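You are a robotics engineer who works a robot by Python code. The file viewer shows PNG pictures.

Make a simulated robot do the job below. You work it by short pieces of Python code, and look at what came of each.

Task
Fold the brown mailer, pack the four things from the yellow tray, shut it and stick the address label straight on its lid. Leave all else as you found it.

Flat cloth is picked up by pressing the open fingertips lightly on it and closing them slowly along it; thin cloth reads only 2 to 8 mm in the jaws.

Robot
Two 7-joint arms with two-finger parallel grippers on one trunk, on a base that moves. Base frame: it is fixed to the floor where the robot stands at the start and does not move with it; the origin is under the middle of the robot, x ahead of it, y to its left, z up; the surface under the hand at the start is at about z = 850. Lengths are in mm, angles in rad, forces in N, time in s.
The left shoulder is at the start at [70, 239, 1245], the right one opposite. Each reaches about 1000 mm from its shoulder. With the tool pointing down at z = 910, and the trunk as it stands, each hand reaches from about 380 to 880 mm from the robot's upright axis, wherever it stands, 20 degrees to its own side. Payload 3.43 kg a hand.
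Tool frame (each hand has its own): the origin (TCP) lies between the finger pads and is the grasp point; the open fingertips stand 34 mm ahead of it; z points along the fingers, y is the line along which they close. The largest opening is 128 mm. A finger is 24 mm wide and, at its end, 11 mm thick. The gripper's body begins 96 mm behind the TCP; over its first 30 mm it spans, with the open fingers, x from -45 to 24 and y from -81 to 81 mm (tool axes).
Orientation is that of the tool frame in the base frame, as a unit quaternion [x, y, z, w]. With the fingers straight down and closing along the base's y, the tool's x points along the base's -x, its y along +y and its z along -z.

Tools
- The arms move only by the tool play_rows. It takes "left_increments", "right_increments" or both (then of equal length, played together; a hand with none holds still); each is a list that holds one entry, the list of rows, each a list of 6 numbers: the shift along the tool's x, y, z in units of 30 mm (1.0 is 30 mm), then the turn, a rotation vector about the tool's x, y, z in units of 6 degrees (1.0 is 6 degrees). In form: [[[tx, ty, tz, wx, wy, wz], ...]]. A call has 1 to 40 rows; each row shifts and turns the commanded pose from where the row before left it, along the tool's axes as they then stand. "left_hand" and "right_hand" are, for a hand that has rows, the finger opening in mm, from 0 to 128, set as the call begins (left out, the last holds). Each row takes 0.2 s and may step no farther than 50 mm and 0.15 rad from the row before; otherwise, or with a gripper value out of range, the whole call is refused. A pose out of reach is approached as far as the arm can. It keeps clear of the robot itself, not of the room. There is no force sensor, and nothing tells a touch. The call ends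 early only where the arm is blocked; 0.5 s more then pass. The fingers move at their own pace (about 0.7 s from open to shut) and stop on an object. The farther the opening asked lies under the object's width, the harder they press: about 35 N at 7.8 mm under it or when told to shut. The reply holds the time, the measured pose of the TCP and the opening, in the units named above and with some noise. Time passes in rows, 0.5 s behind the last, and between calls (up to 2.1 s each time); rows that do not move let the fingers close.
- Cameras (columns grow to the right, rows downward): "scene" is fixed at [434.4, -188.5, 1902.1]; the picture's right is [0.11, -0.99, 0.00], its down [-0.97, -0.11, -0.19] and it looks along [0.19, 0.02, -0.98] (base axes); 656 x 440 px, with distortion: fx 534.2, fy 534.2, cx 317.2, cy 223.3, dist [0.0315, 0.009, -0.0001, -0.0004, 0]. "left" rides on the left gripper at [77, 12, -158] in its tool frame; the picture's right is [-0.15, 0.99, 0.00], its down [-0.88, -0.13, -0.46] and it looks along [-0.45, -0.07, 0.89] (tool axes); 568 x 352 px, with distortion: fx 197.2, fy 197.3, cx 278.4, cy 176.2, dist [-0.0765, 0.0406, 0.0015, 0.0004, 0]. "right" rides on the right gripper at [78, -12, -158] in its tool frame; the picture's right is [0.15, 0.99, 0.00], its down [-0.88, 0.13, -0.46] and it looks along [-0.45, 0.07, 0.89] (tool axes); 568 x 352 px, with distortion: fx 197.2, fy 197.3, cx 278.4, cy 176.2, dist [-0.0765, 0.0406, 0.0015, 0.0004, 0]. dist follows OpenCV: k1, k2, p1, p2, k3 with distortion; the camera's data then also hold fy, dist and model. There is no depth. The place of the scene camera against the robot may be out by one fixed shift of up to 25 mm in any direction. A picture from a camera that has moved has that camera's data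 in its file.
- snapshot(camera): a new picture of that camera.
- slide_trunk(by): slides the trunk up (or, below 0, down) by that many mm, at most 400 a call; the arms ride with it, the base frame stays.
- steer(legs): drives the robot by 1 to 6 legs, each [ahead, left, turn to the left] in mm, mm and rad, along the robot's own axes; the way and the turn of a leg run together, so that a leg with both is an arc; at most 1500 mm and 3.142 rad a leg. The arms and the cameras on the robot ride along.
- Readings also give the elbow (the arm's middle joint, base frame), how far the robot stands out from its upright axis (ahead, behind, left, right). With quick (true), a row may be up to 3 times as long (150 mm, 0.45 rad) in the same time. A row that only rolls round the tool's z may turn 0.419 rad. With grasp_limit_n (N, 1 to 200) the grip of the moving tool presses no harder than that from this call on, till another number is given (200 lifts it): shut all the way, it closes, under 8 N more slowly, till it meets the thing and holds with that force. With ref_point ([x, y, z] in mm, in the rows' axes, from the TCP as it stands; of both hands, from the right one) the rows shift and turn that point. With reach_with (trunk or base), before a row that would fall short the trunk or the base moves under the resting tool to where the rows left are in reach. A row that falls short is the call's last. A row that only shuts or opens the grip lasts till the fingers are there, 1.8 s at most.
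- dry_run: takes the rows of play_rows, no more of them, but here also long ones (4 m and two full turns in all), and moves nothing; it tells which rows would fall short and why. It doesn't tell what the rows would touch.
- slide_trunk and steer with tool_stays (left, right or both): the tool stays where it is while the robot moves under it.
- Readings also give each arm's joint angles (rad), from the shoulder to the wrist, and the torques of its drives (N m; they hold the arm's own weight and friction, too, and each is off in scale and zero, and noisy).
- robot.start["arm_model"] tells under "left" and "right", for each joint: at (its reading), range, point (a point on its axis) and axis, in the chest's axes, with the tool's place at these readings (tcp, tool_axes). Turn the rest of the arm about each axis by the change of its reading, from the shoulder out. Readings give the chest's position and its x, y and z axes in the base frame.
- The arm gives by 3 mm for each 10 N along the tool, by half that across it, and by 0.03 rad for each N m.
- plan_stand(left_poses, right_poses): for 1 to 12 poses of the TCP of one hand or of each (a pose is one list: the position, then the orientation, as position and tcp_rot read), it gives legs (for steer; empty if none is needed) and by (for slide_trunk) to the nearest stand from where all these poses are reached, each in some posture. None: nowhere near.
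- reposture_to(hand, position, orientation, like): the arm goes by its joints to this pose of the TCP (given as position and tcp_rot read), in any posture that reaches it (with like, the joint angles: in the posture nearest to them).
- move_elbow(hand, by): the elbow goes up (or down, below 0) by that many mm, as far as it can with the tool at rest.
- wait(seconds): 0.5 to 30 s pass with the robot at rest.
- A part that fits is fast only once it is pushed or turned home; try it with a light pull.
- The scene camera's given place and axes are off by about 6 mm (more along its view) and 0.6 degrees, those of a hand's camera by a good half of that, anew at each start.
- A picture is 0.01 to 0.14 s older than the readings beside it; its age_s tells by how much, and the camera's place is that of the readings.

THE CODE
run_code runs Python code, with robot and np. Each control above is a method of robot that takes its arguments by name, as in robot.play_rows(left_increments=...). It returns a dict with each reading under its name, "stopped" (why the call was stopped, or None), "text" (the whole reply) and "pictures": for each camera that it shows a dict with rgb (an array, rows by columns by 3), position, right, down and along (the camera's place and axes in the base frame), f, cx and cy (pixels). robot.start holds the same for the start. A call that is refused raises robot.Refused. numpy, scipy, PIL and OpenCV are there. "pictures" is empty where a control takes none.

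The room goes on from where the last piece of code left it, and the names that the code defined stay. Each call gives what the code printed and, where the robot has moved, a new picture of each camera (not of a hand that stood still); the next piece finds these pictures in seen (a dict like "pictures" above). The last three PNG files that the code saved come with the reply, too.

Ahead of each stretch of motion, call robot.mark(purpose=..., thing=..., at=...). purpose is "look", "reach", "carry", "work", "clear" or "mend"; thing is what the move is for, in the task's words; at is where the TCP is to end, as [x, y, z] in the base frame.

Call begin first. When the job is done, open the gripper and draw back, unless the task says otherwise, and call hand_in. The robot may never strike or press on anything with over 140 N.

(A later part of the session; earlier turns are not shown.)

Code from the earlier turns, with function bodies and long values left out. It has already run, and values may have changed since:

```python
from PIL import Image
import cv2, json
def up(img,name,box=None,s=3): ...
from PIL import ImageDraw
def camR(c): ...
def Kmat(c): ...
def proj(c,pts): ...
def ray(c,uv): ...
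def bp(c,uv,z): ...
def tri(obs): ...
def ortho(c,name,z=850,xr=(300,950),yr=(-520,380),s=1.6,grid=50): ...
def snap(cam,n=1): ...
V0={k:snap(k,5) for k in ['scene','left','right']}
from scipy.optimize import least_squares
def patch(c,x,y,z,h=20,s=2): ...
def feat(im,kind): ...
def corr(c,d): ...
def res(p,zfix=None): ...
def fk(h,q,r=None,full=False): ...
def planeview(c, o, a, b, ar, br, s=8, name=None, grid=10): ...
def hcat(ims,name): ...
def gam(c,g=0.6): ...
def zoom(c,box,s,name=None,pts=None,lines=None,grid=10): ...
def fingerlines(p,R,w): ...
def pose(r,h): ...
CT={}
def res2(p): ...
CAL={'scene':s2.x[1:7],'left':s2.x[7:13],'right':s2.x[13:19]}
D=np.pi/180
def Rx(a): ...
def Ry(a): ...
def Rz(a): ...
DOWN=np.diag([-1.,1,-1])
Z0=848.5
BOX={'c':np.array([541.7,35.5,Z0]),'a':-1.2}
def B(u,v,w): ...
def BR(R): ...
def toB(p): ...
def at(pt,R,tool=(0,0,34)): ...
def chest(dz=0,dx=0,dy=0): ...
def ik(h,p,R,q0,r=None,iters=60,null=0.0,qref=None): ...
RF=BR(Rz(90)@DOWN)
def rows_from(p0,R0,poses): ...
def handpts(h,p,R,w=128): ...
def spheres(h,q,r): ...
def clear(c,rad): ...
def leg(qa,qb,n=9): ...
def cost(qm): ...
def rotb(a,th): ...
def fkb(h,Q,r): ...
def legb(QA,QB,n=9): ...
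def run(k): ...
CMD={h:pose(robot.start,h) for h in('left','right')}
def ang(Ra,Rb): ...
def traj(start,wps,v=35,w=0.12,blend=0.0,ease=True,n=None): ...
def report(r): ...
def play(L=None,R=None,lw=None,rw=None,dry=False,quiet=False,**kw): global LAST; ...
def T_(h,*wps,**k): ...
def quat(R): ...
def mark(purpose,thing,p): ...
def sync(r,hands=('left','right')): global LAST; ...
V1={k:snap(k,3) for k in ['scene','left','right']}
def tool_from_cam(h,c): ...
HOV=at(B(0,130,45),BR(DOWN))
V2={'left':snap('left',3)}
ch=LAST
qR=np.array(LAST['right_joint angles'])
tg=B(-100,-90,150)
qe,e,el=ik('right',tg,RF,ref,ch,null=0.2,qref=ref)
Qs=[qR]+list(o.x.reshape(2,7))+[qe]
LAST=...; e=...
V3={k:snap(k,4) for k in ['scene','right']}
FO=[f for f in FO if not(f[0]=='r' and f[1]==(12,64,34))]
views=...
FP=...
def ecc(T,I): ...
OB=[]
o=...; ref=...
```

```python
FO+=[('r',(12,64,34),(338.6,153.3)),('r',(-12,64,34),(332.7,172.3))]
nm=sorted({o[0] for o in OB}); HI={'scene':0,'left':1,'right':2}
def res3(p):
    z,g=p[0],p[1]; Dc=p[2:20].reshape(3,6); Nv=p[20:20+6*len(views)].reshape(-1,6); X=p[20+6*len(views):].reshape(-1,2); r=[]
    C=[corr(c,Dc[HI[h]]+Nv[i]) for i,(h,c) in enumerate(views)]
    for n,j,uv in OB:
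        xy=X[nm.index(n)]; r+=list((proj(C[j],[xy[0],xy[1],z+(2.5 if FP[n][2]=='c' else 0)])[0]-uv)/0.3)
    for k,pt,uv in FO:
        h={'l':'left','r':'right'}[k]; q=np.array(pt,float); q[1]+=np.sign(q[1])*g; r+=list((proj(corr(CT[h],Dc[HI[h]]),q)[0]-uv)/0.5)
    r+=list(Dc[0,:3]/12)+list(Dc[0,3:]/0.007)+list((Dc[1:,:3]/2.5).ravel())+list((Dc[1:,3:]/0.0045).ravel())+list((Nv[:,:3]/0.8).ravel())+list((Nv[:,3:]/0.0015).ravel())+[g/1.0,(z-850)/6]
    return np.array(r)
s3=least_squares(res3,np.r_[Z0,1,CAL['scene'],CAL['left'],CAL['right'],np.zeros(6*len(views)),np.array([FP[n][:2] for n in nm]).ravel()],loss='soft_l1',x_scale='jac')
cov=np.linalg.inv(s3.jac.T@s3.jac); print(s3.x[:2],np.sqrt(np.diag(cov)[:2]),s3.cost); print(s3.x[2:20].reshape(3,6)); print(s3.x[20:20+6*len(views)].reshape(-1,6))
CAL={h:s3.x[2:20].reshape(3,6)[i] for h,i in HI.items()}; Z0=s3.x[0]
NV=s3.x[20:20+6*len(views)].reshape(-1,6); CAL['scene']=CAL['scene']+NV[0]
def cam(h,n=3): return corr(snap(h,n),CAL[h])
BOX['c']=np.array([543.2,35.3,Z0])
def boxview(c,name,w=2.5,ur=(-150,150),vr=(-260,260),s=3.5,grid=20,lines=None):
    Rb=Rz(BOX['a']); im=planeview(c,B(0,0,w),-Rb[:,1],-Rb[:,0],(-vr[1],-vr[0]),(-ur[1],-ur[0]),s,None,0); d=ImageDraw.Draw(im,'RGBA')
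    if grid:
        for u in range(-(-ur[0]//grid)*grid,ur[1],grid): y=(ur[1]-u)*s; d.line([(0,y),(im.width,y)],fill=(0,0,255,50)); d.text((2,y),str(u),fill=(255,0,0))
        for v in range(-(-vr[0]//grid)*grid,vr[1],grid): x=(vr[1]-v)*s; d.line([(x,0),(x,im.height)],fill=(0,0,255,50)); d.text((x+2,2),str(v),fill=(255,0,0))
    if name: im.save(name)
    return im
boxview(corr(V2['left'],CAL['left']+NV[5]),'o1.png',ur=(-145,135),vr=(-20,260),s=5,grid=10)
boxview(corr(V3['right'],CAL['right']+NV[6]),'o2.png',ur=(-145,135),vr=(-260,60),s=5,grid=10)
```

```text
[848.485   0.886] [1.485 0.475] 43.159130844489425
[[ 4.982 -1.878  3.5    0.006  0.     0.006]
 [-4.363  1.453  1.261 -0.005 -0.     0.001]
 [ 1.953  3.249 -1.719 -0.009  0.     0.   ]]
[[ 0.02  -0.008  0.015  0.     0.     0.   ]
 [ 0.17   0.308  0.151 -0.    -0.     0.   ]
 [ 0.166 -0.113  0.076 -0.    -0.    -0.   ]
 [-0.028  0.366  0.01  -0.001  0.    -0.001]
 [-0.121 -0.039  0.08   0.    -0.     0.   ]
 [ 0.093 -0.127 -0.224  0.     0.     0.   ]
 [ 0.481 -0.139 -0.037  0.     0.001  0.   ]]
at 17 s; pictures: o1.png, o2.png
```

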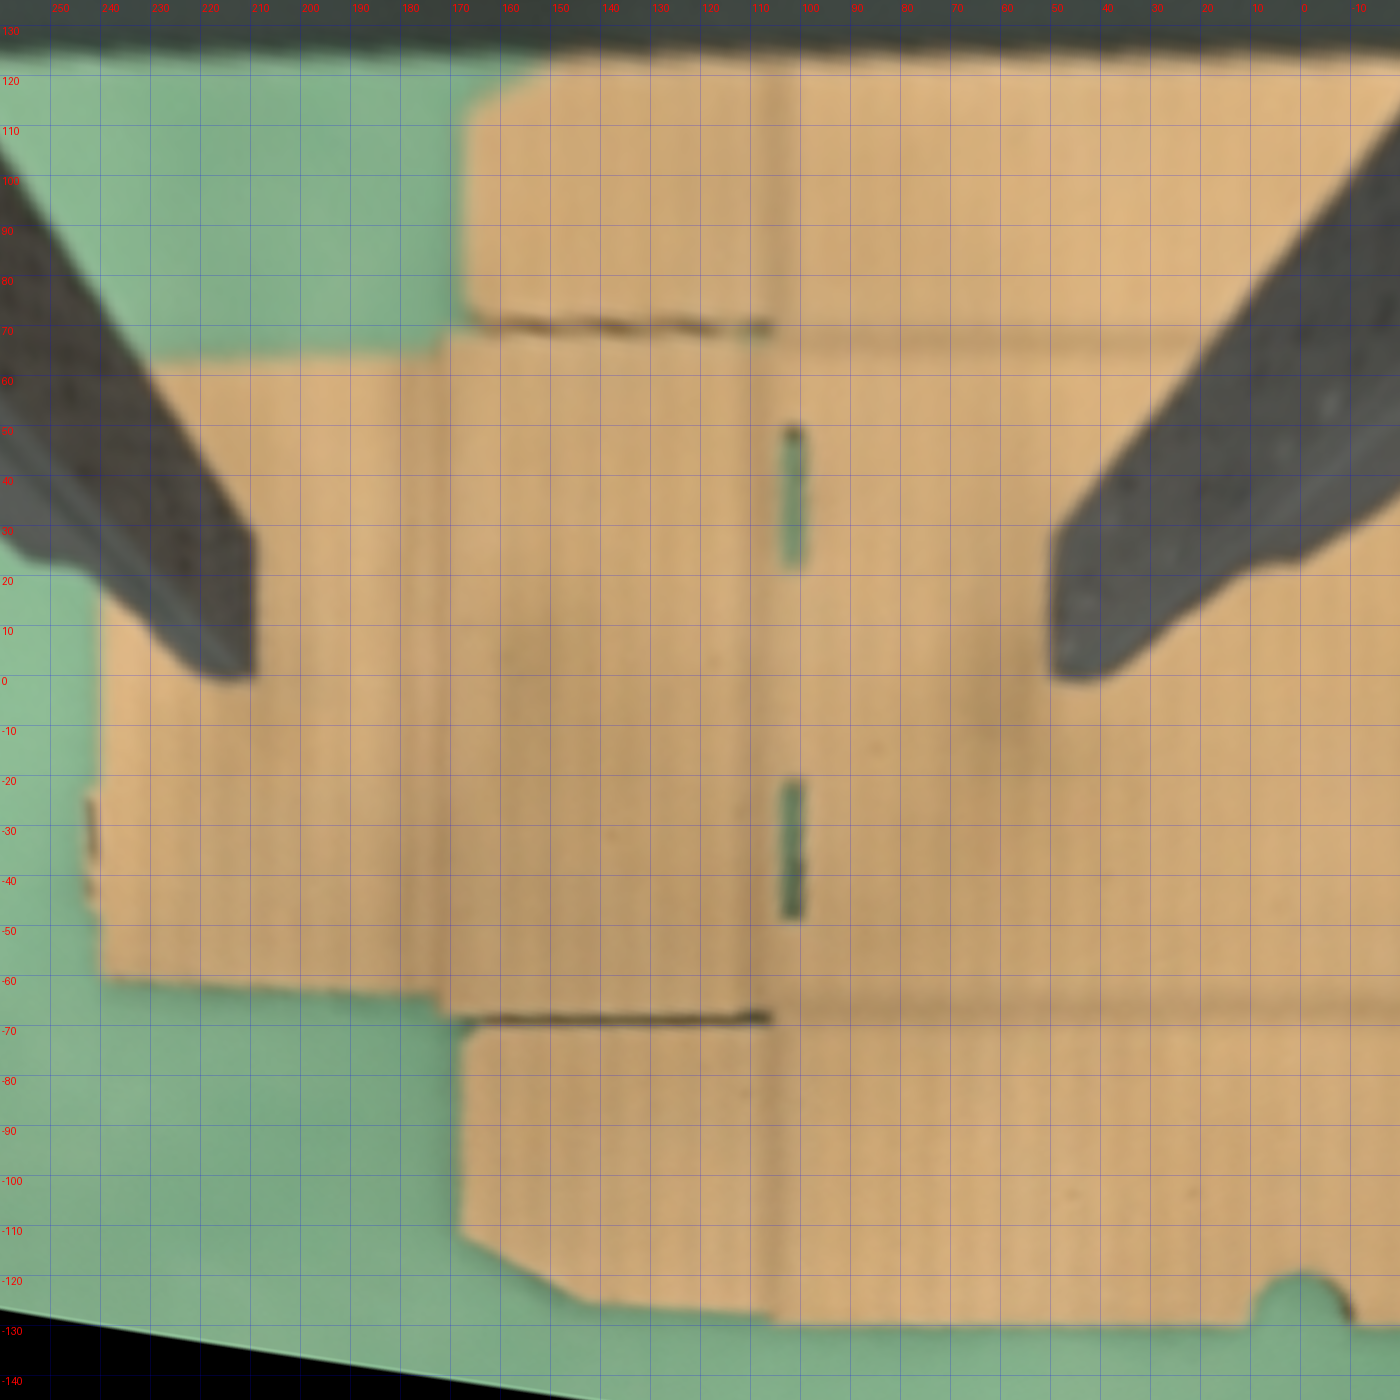

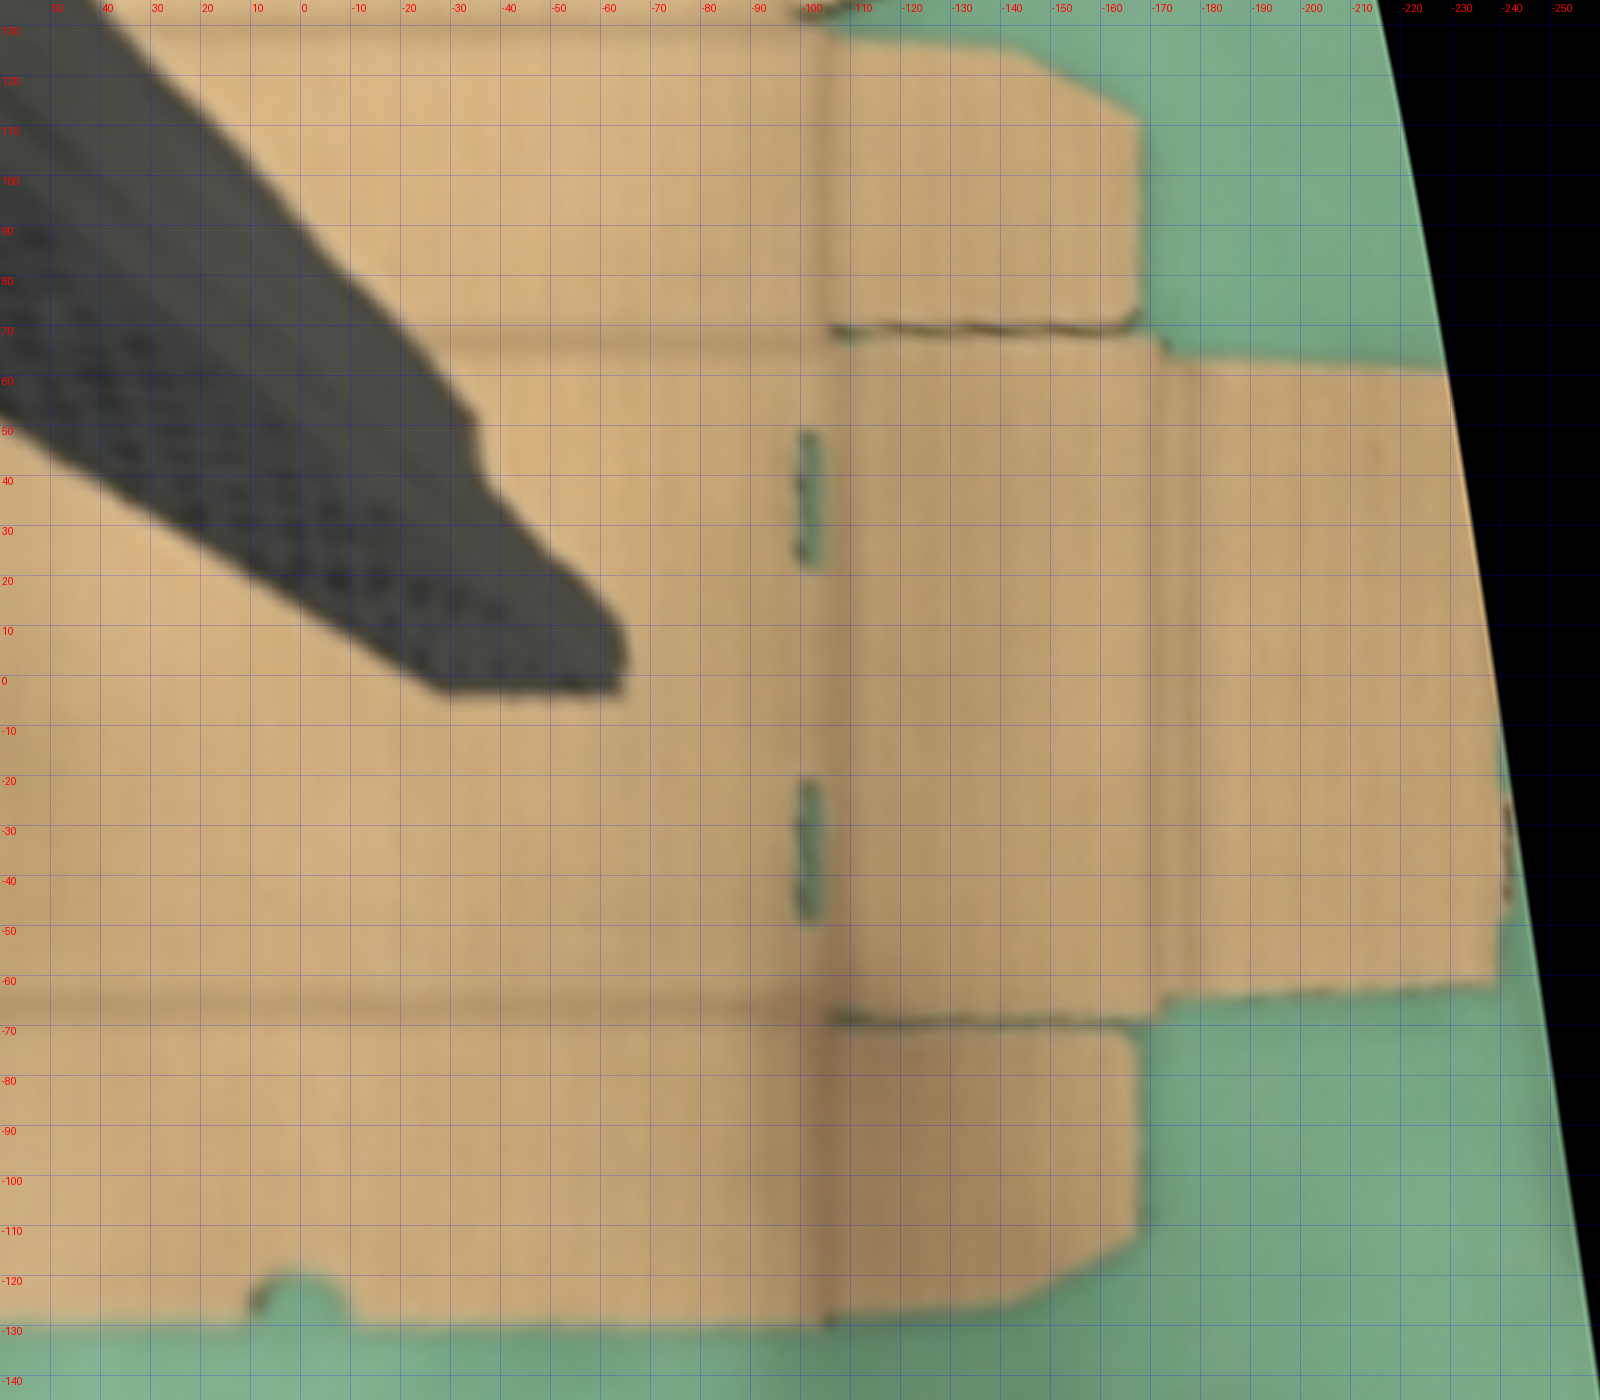

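```python
WR=90
RF=BR(Ry(-3)@Rz(90)@DOWN)
def padF(u,v,w,R=None): return at(B(u,v,w),RF if R is None else R,(0,WR/2+0.5,34))
CMD['left']=(CMD['left'][0]+np.array([-1.2,1.0,0.5]),CMD['left'][1])
HOLD=at(B(0,130,-4.5),BR(DOWN))
A=padF(-135,-26,-1.5)
mark('reach','brown mailer front wall',A[0])
L=T_('left',at(B(0,130,8),BR(DOWN)),HOLD+(5,),v=15); R=T_('right',padF(-135,-26,25),padF(-135,-26,6)+(14,),A+(4,),v=30,blend=0.7)
play(L=L,R=R,dry=True)
r=play(L=L,R=R,rw=WR)
c=cam('right'); zoom(c,(200,90,400,230),6,'s1.png',lines=[[B(-130,-105,2.5),B(-130,105,2.5)]])
print(tool_from_cam('left',snap('left',4))[0],tool_from_cam('right',snap('right',4))[0],CMD['right'][0])
```

```text
9 rows: every row is in reach
L tcp [546.8 166.  886.4] tipB [  0.8 130.7   3.9] err [0.9 0.7 8.4] [ 0.   0.1 -0.1] w 128.0 q [ 1.39  0.35 -1.9   1.72 -1.82  1.21 -1.72] elb [ 472.  471. 1248.] tq [25.   0.1  4.7 -0.7 -0.6 -0.7 -0.3]
R tcp [449.9  12.  886. ] tipB [-91.2 -25.3   3.6] err [-1.4  0.8  2.7] [-0.1  0.2 -0.1] w 90.3 q [ 1.01  0.55 -1.52  2.09  0.98 -1.59 -0.02] elb [ 396. -322. 1134.] tq [18.9  4.2  6.5  3.8  0.   0.5  0. ]
t 19.0 chest [1.7, 111.1, 1335.6] stopped None
[547.127 164.795 886.861] [451.073  12.946 886.249] [451.334  11.219 883.32 ]
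at 19 s; pictures: scene, right, left, s1.png
```

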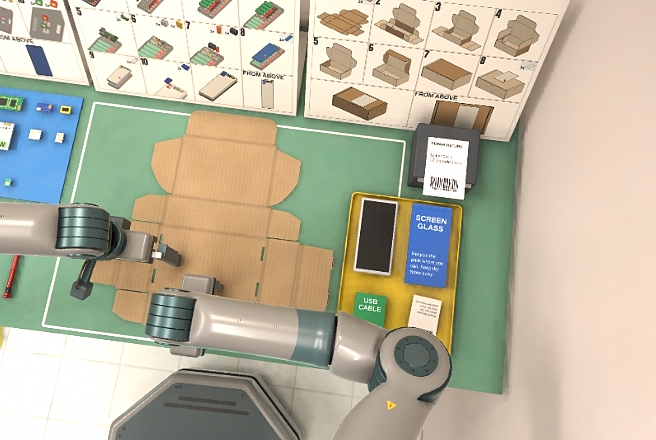

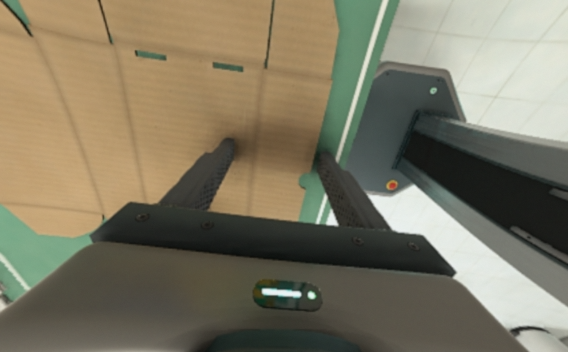

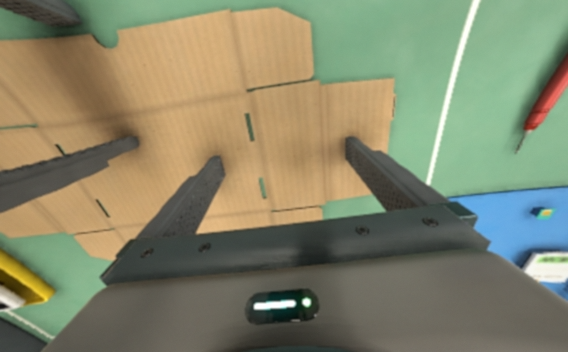

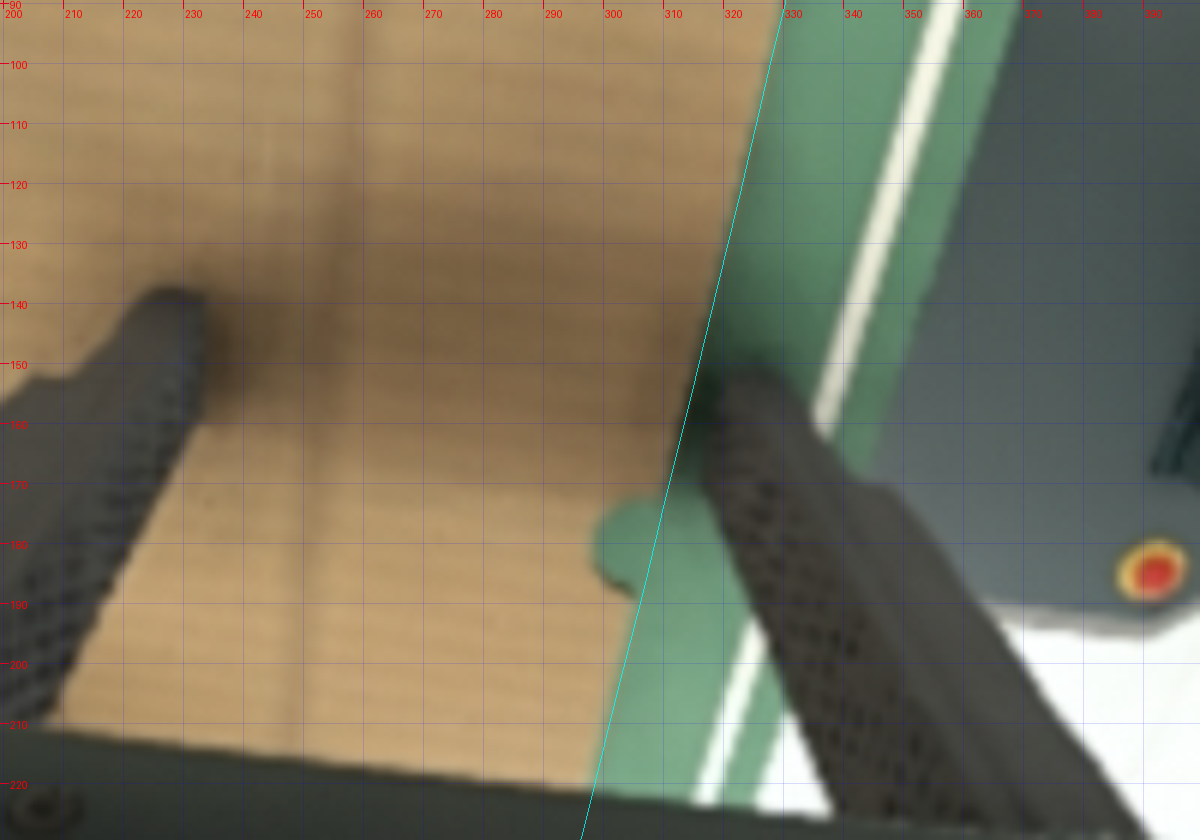

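```python
Z0=849.5; BOX['c'][2]=Z0
def arcF(th,rad): return padF(-66.5-rad*np.cos(th*D),-26,1.0+rad*np.sin(th*D)-0.8)
R=T_('right',padF(-126.5,-26,-1.2),v=4)
R+=[R[-1]]
ths=[2,6,12,19,27,36,46,56,66,76,86,95,103,108,110]
R+=[arcF(t,np.interp(t,[0,60,90,110],[60,60,57,56])) for t in ths]
mark('work','brown mailer front wall',R[-1][0])
r=play(R=R)
c=cam('left'); up(c['rgb'],'s1.png',(0,0,400,260),3.5)
```

```text
L tcp [547.  164.8 886.8] tipB [  1.1 129.5   3.3] err [ 1.1 -0.5  8.8] [-0.1  0.   0.3] w 128.0 q [ 1.39  0.36 -1.9   1.73 -1.82  1.21 -1.71] elb [ 471.  470. 1249.] tq [26.4  0.1  5.2 -0.4 -0.8 -0.7 -0.4]
R tcp [539.    9.5 939.8] tipB [ -1.8 -25.9  56.3] err [0.  0.1 1.1] [ 0.  -0.1 -0.1] w 90.4 q [ 1.15  0.52 -1.45  1.92  1.14 -1.59 -0.18] elb [ 423. -315. 1176.] tq [23.9  4.3  9.2  3.1  0.   0.3 -0.1]
t 23.8 chest [3.8, 110.5, 1334.1] stopped None
at 24 s; pictures: scene, right, s1.png
```

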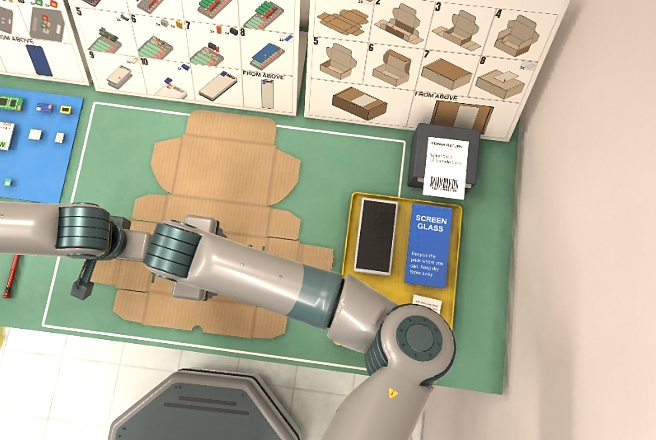

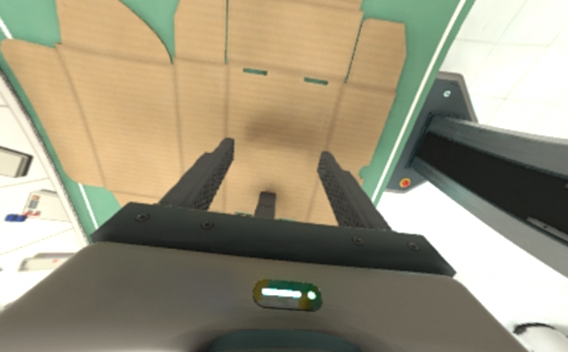

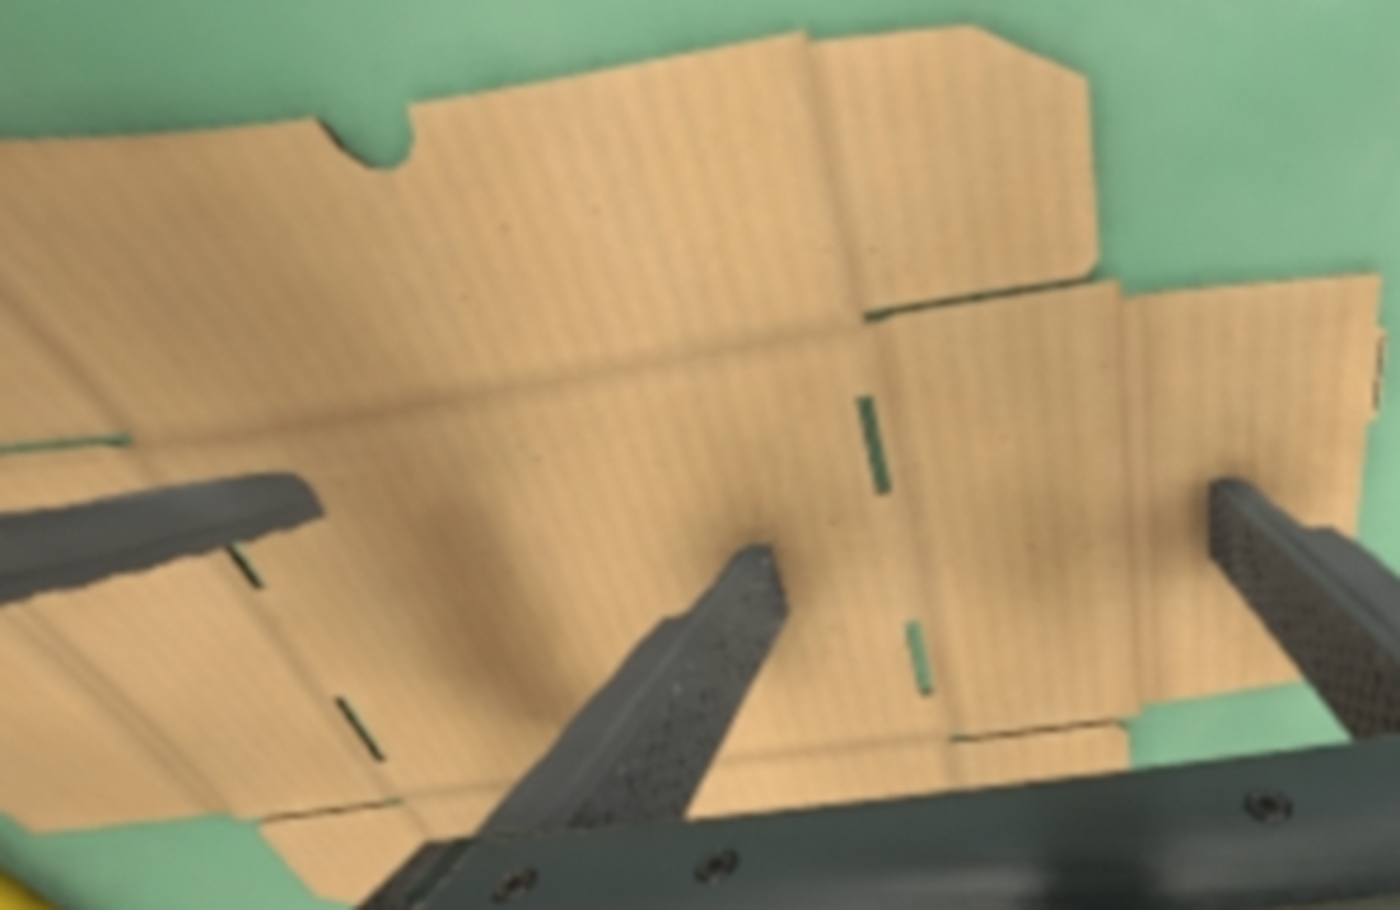

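```python
cl=cam('left',5); cr=cam('right',5); cs=cam('scene',3)
boxview(cl,'o1.png',w=3,ur=(-145,100),vr=(-60,260),s=5,grid=10)
boxview(cr,'o2.png',w=3,ur=(-145,135),vr=(-200,60),s=5,grid=10)
a=boxview(corr(V3['scene'],CAL['scene']),None,w=3,ur=(-150,330),vr=(-260,260),s=1.5,grid=0); b=boxview(cs,None,w=3,ur=(-150,330),vr=(-260,260),s=1.5,grid=0)
d=np.clip(128+3*(np.asarray(b).astype(int)-np.asarray(a)),0,255).astype(np.uint8); hcat([b,Image.fromarray(d)],'o3.png')
```

```text
at 24 s; pictures: o1.png, o2.png, o3.png
```

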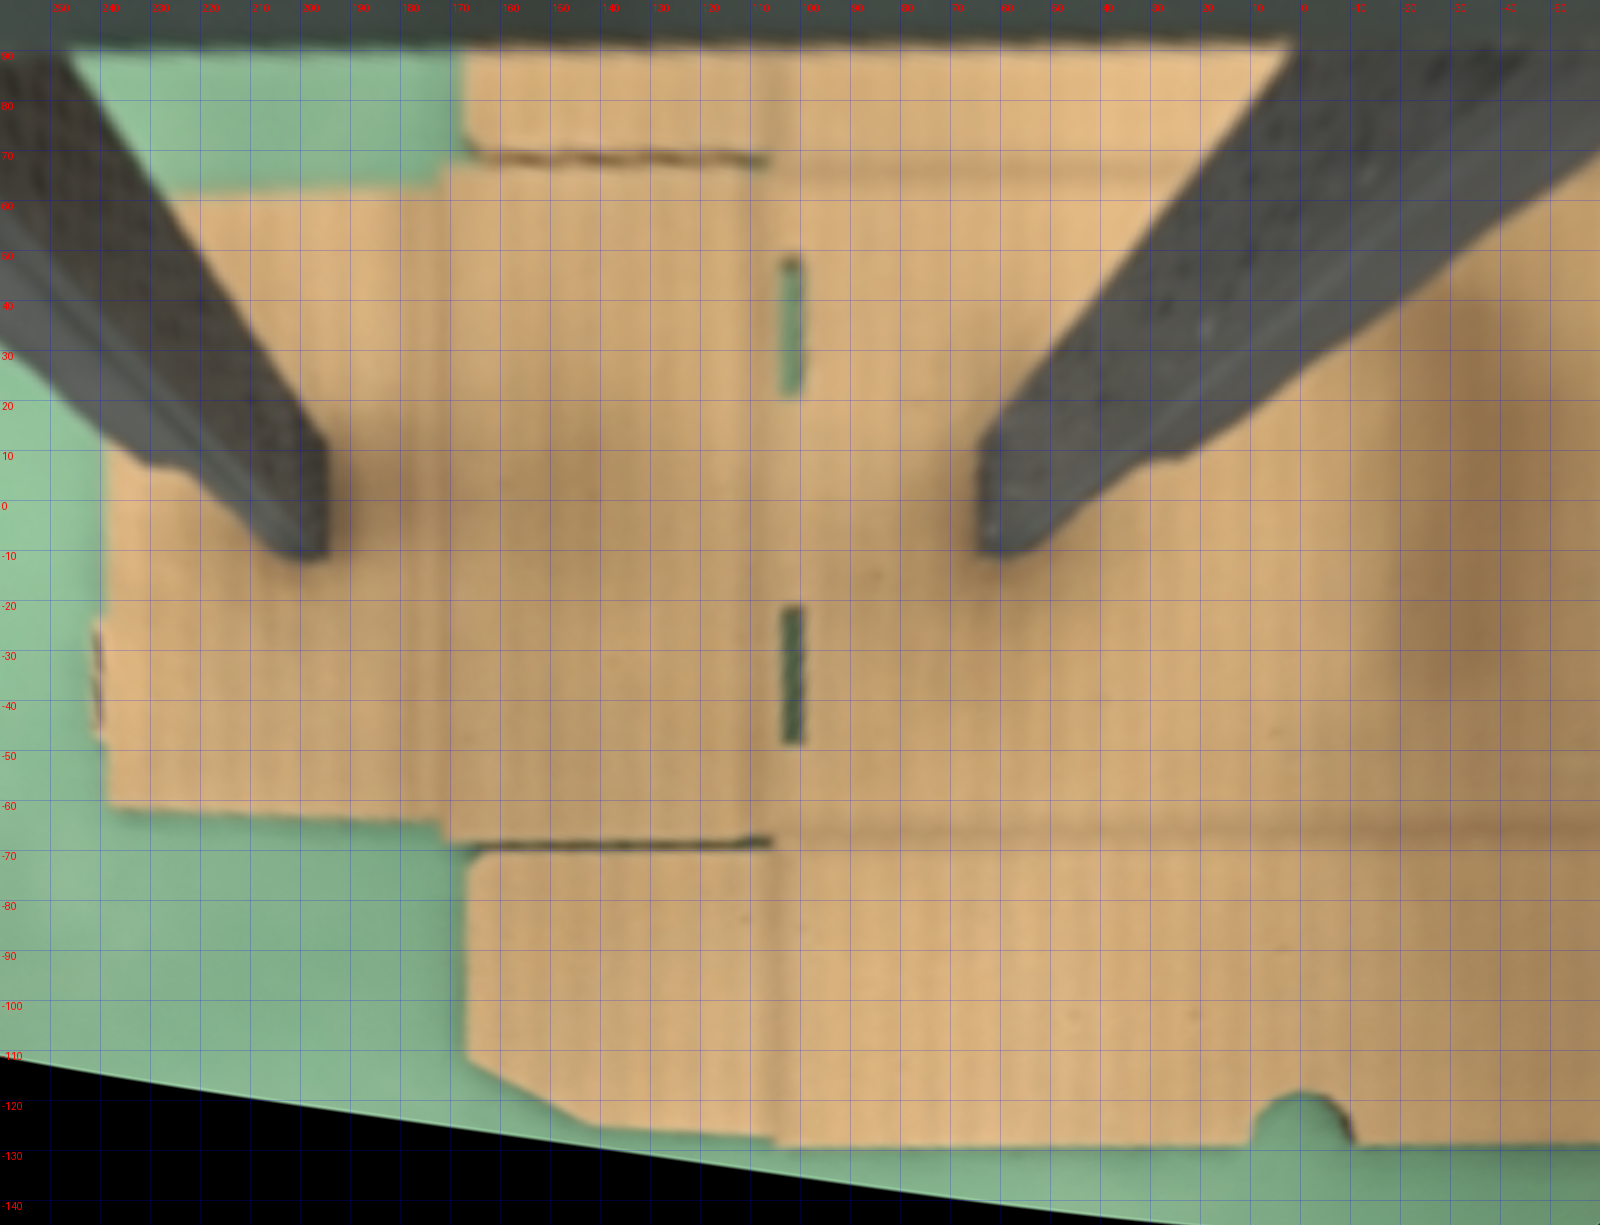

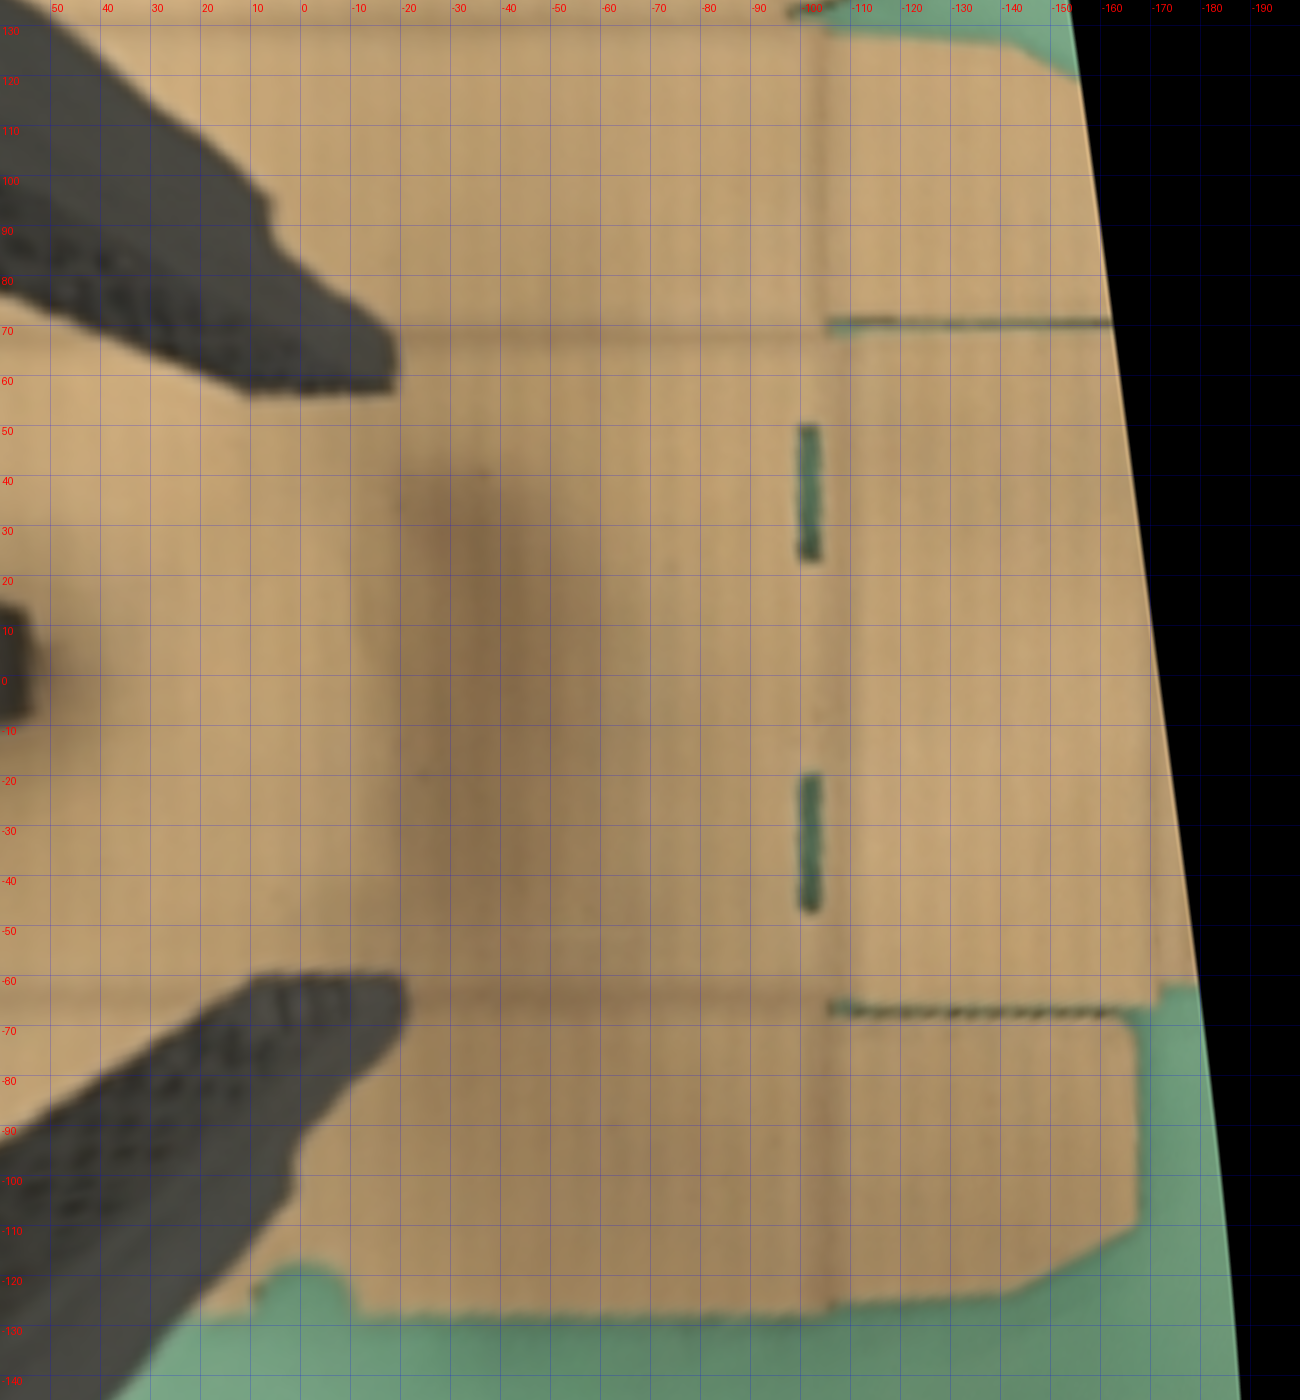

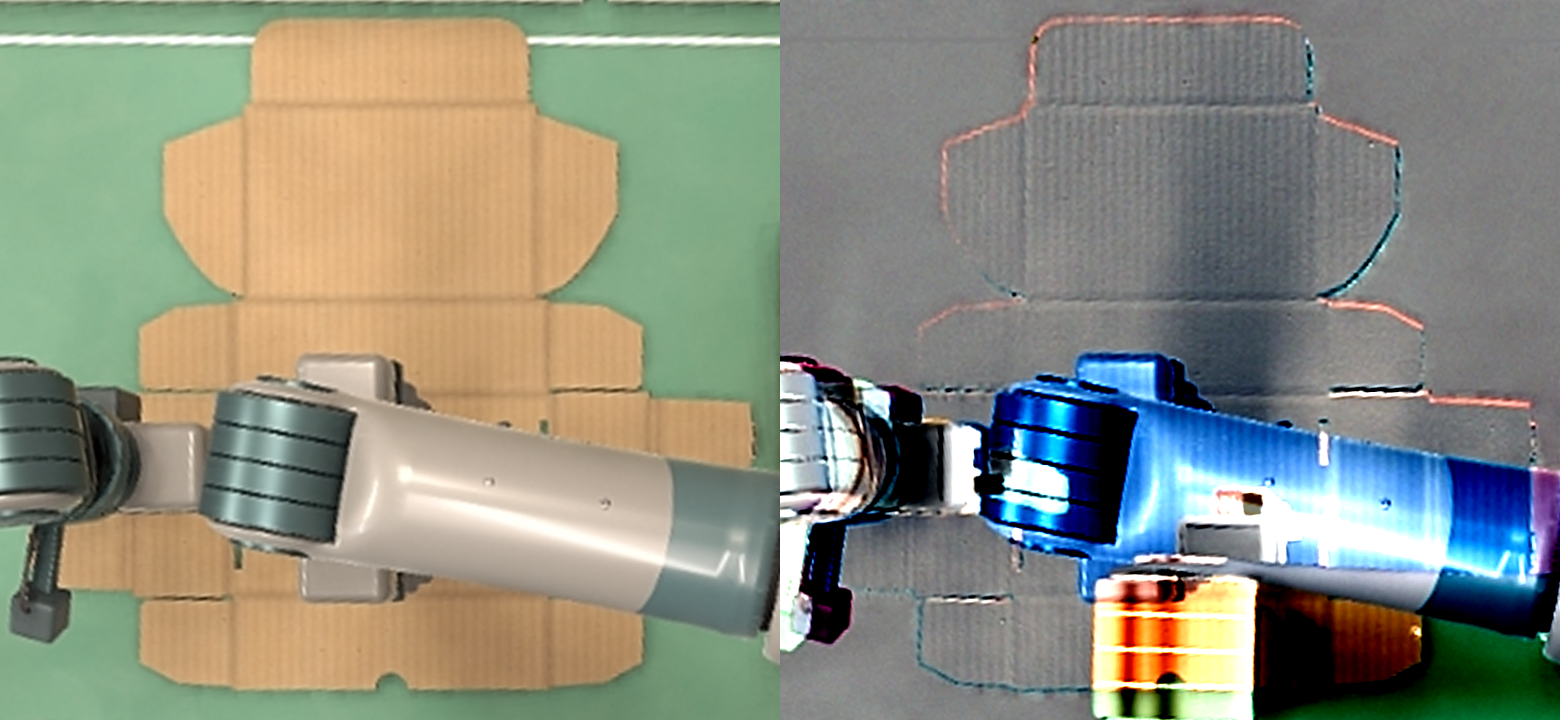

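```python
R=T_('right',padF(-120,-26,40),padF(-135,-26,12)+(25,),padF(-134,-26,-4)+(10,),v=35,blend=0.5)
R+=traj(R[-1],[padF(-121,-26,-4)],v=6)
mark('mend','brown mailer front wall',R[-1][0])
r=play(R=R)
cl=cam('left',3); cr=cam('right',3)
zoom(gam(cr,0.7),(200,90,400,230),6,'s1.png',lines=[[B(-130,-105,3),B(-130,105,3)]])
zoom(gam(cl,0.8),(0,0,160,70),9,'s2.png')
print(tool_from_cam('left',snap('left',4))[0]-CMD['left'][0],tool_from_cam('right',snap('right',4))[0]-CMD['right'][0])
```

```text
L tcp [547.  164.8 886.8] tipB [  1.2 129.6   3.3] err [ 1.1 -0.5  8.8] [-0.  -0.2  0.4] w 128.0 q [ 1.39  0.35 -1.9   1.72 -1.82  1.21 -1.72] elb [ 476.  469. 1248.] tq [25.  -0.1  5.2  0.2  0.3 -0.3 -0.4]
R tcp [459.4  12.  886.6] tipB [-82.4 -25.1   3.1] err [-5.9  1.1  4.8] [-0.   1.5 -0.1] w 91.2 q [ 1.02  0.55 -1.52  2.05  1.02 -1.58 -0.05] elb [ 398. -326. 1137.] tq [24.2  6.6  9.2 -1.4 -3.5  0.4 -0.1]
t 26.3 chest [1.5, 111.6, 1335.1] stopped None
[ 0.563 -2.055  8.071] [-4.867  1.488  4.569]
at 26 s; pictures: scene, right, s1.png, s2.png
```

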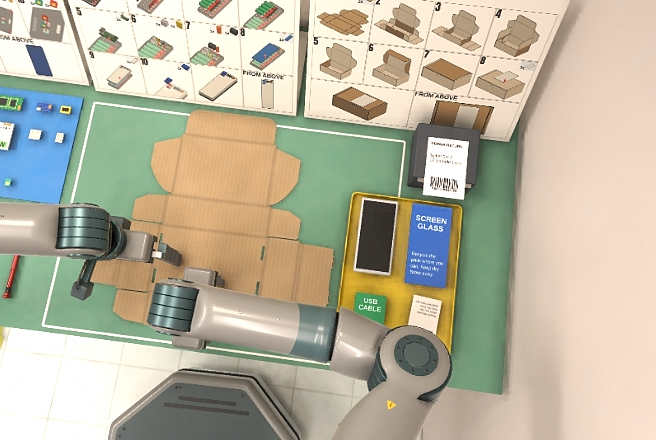

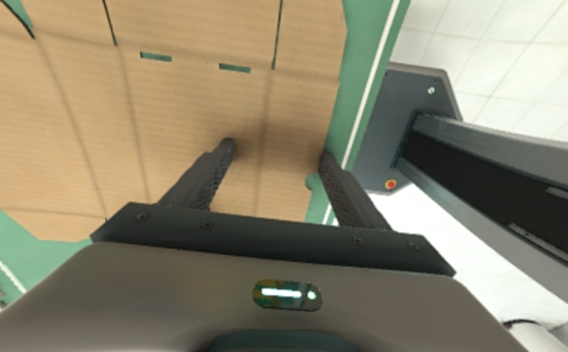

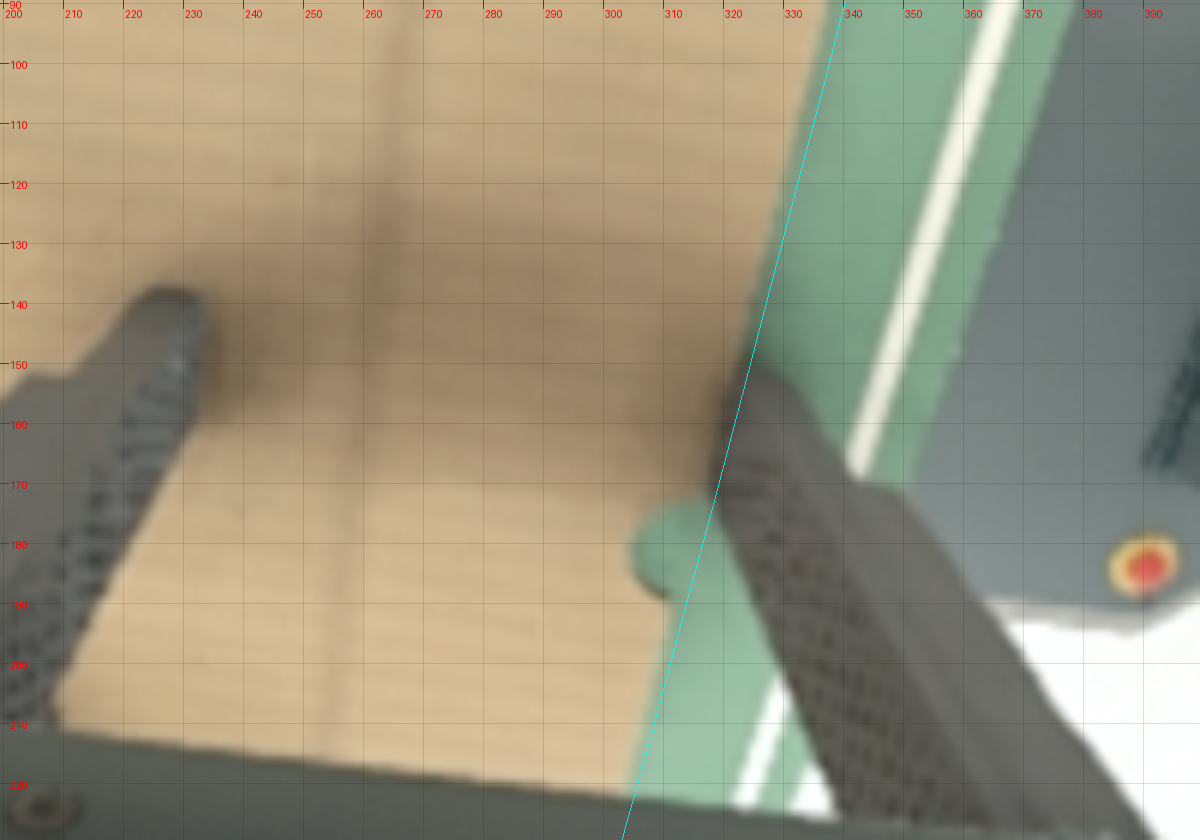

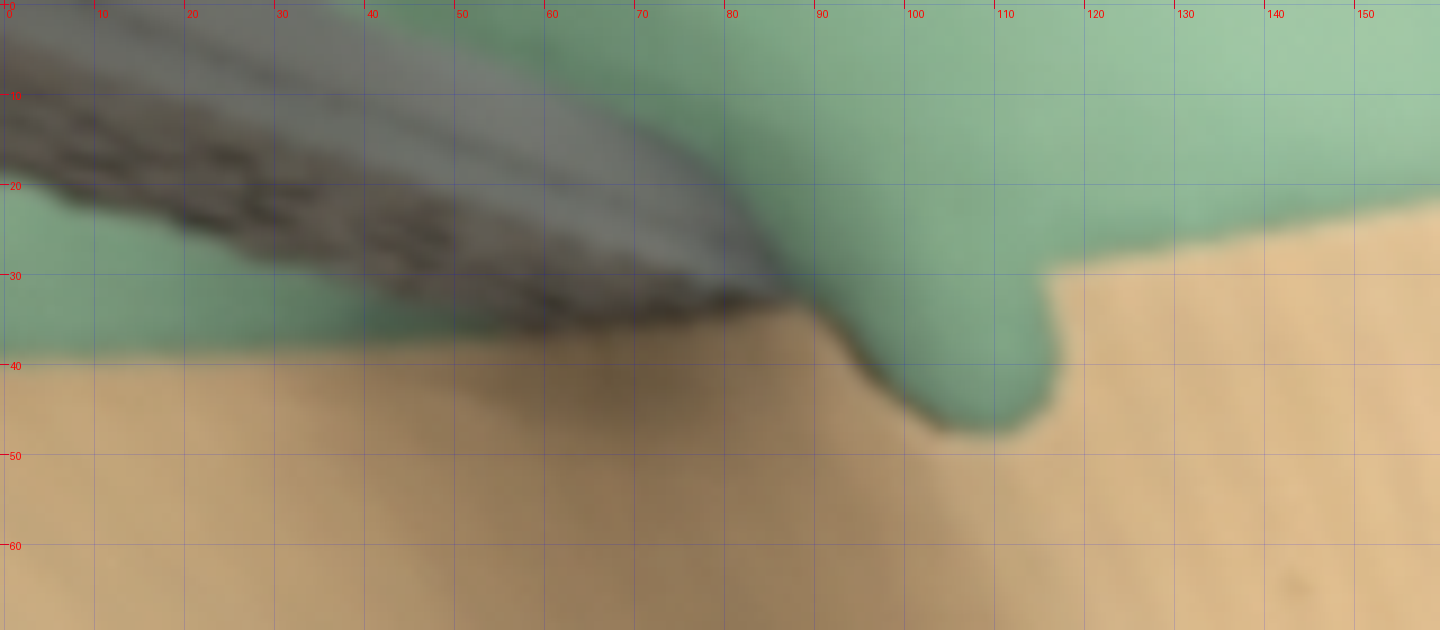

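```python
R=[padF(-119,-26,-1.5)]+[arcF(t,rad) for t,rad in [(12,52),(34,53),(55,55),(66,56)]]
mark('work','brown mailer front wall',R[-1][0])
r=play(R=R)
cl=cam('left',3); cr=cam('right',3)
zoom(gam(cr,0.7),(200,60,400,230),6,'s1.png')
up(cl['rgb'],'s2.png',(0,0,400,260),3.5)
```

```text
L tcp [551.2 164.1 888.6] tipB [  5.5 128.9   5.1] err [ 5.3 -1.2 10.6] [-0.  -0.3  0.7] w 128.0 q [ 1.39  0.36 -1.9   1.73 -1.82  1.21 -1.7 ] elb [ 475.  469. 1249.] tq [22.8  0.3  4.   1.4  1.1 -0.2 -0.7]
R tcp [497.5   9.5 933.4] tipB [-43.5 -26.8  49.9] err [ 0.5 -0.8 -3.8] [-0.   0.2 -0.1] w 89.9 q [ 1.12  0.54 -1.48  2.04  1.11 -1.61 -0.08] elb [ 415. -323. 1169.] tq [23.1  3.4  9.   3.2  0.1  0.1 -0. ]
t 27.7 chest [4.7, 109.9, 1333.7] stopped None
at 28 s; pictures: scene, right, s1.png, s2.png
```

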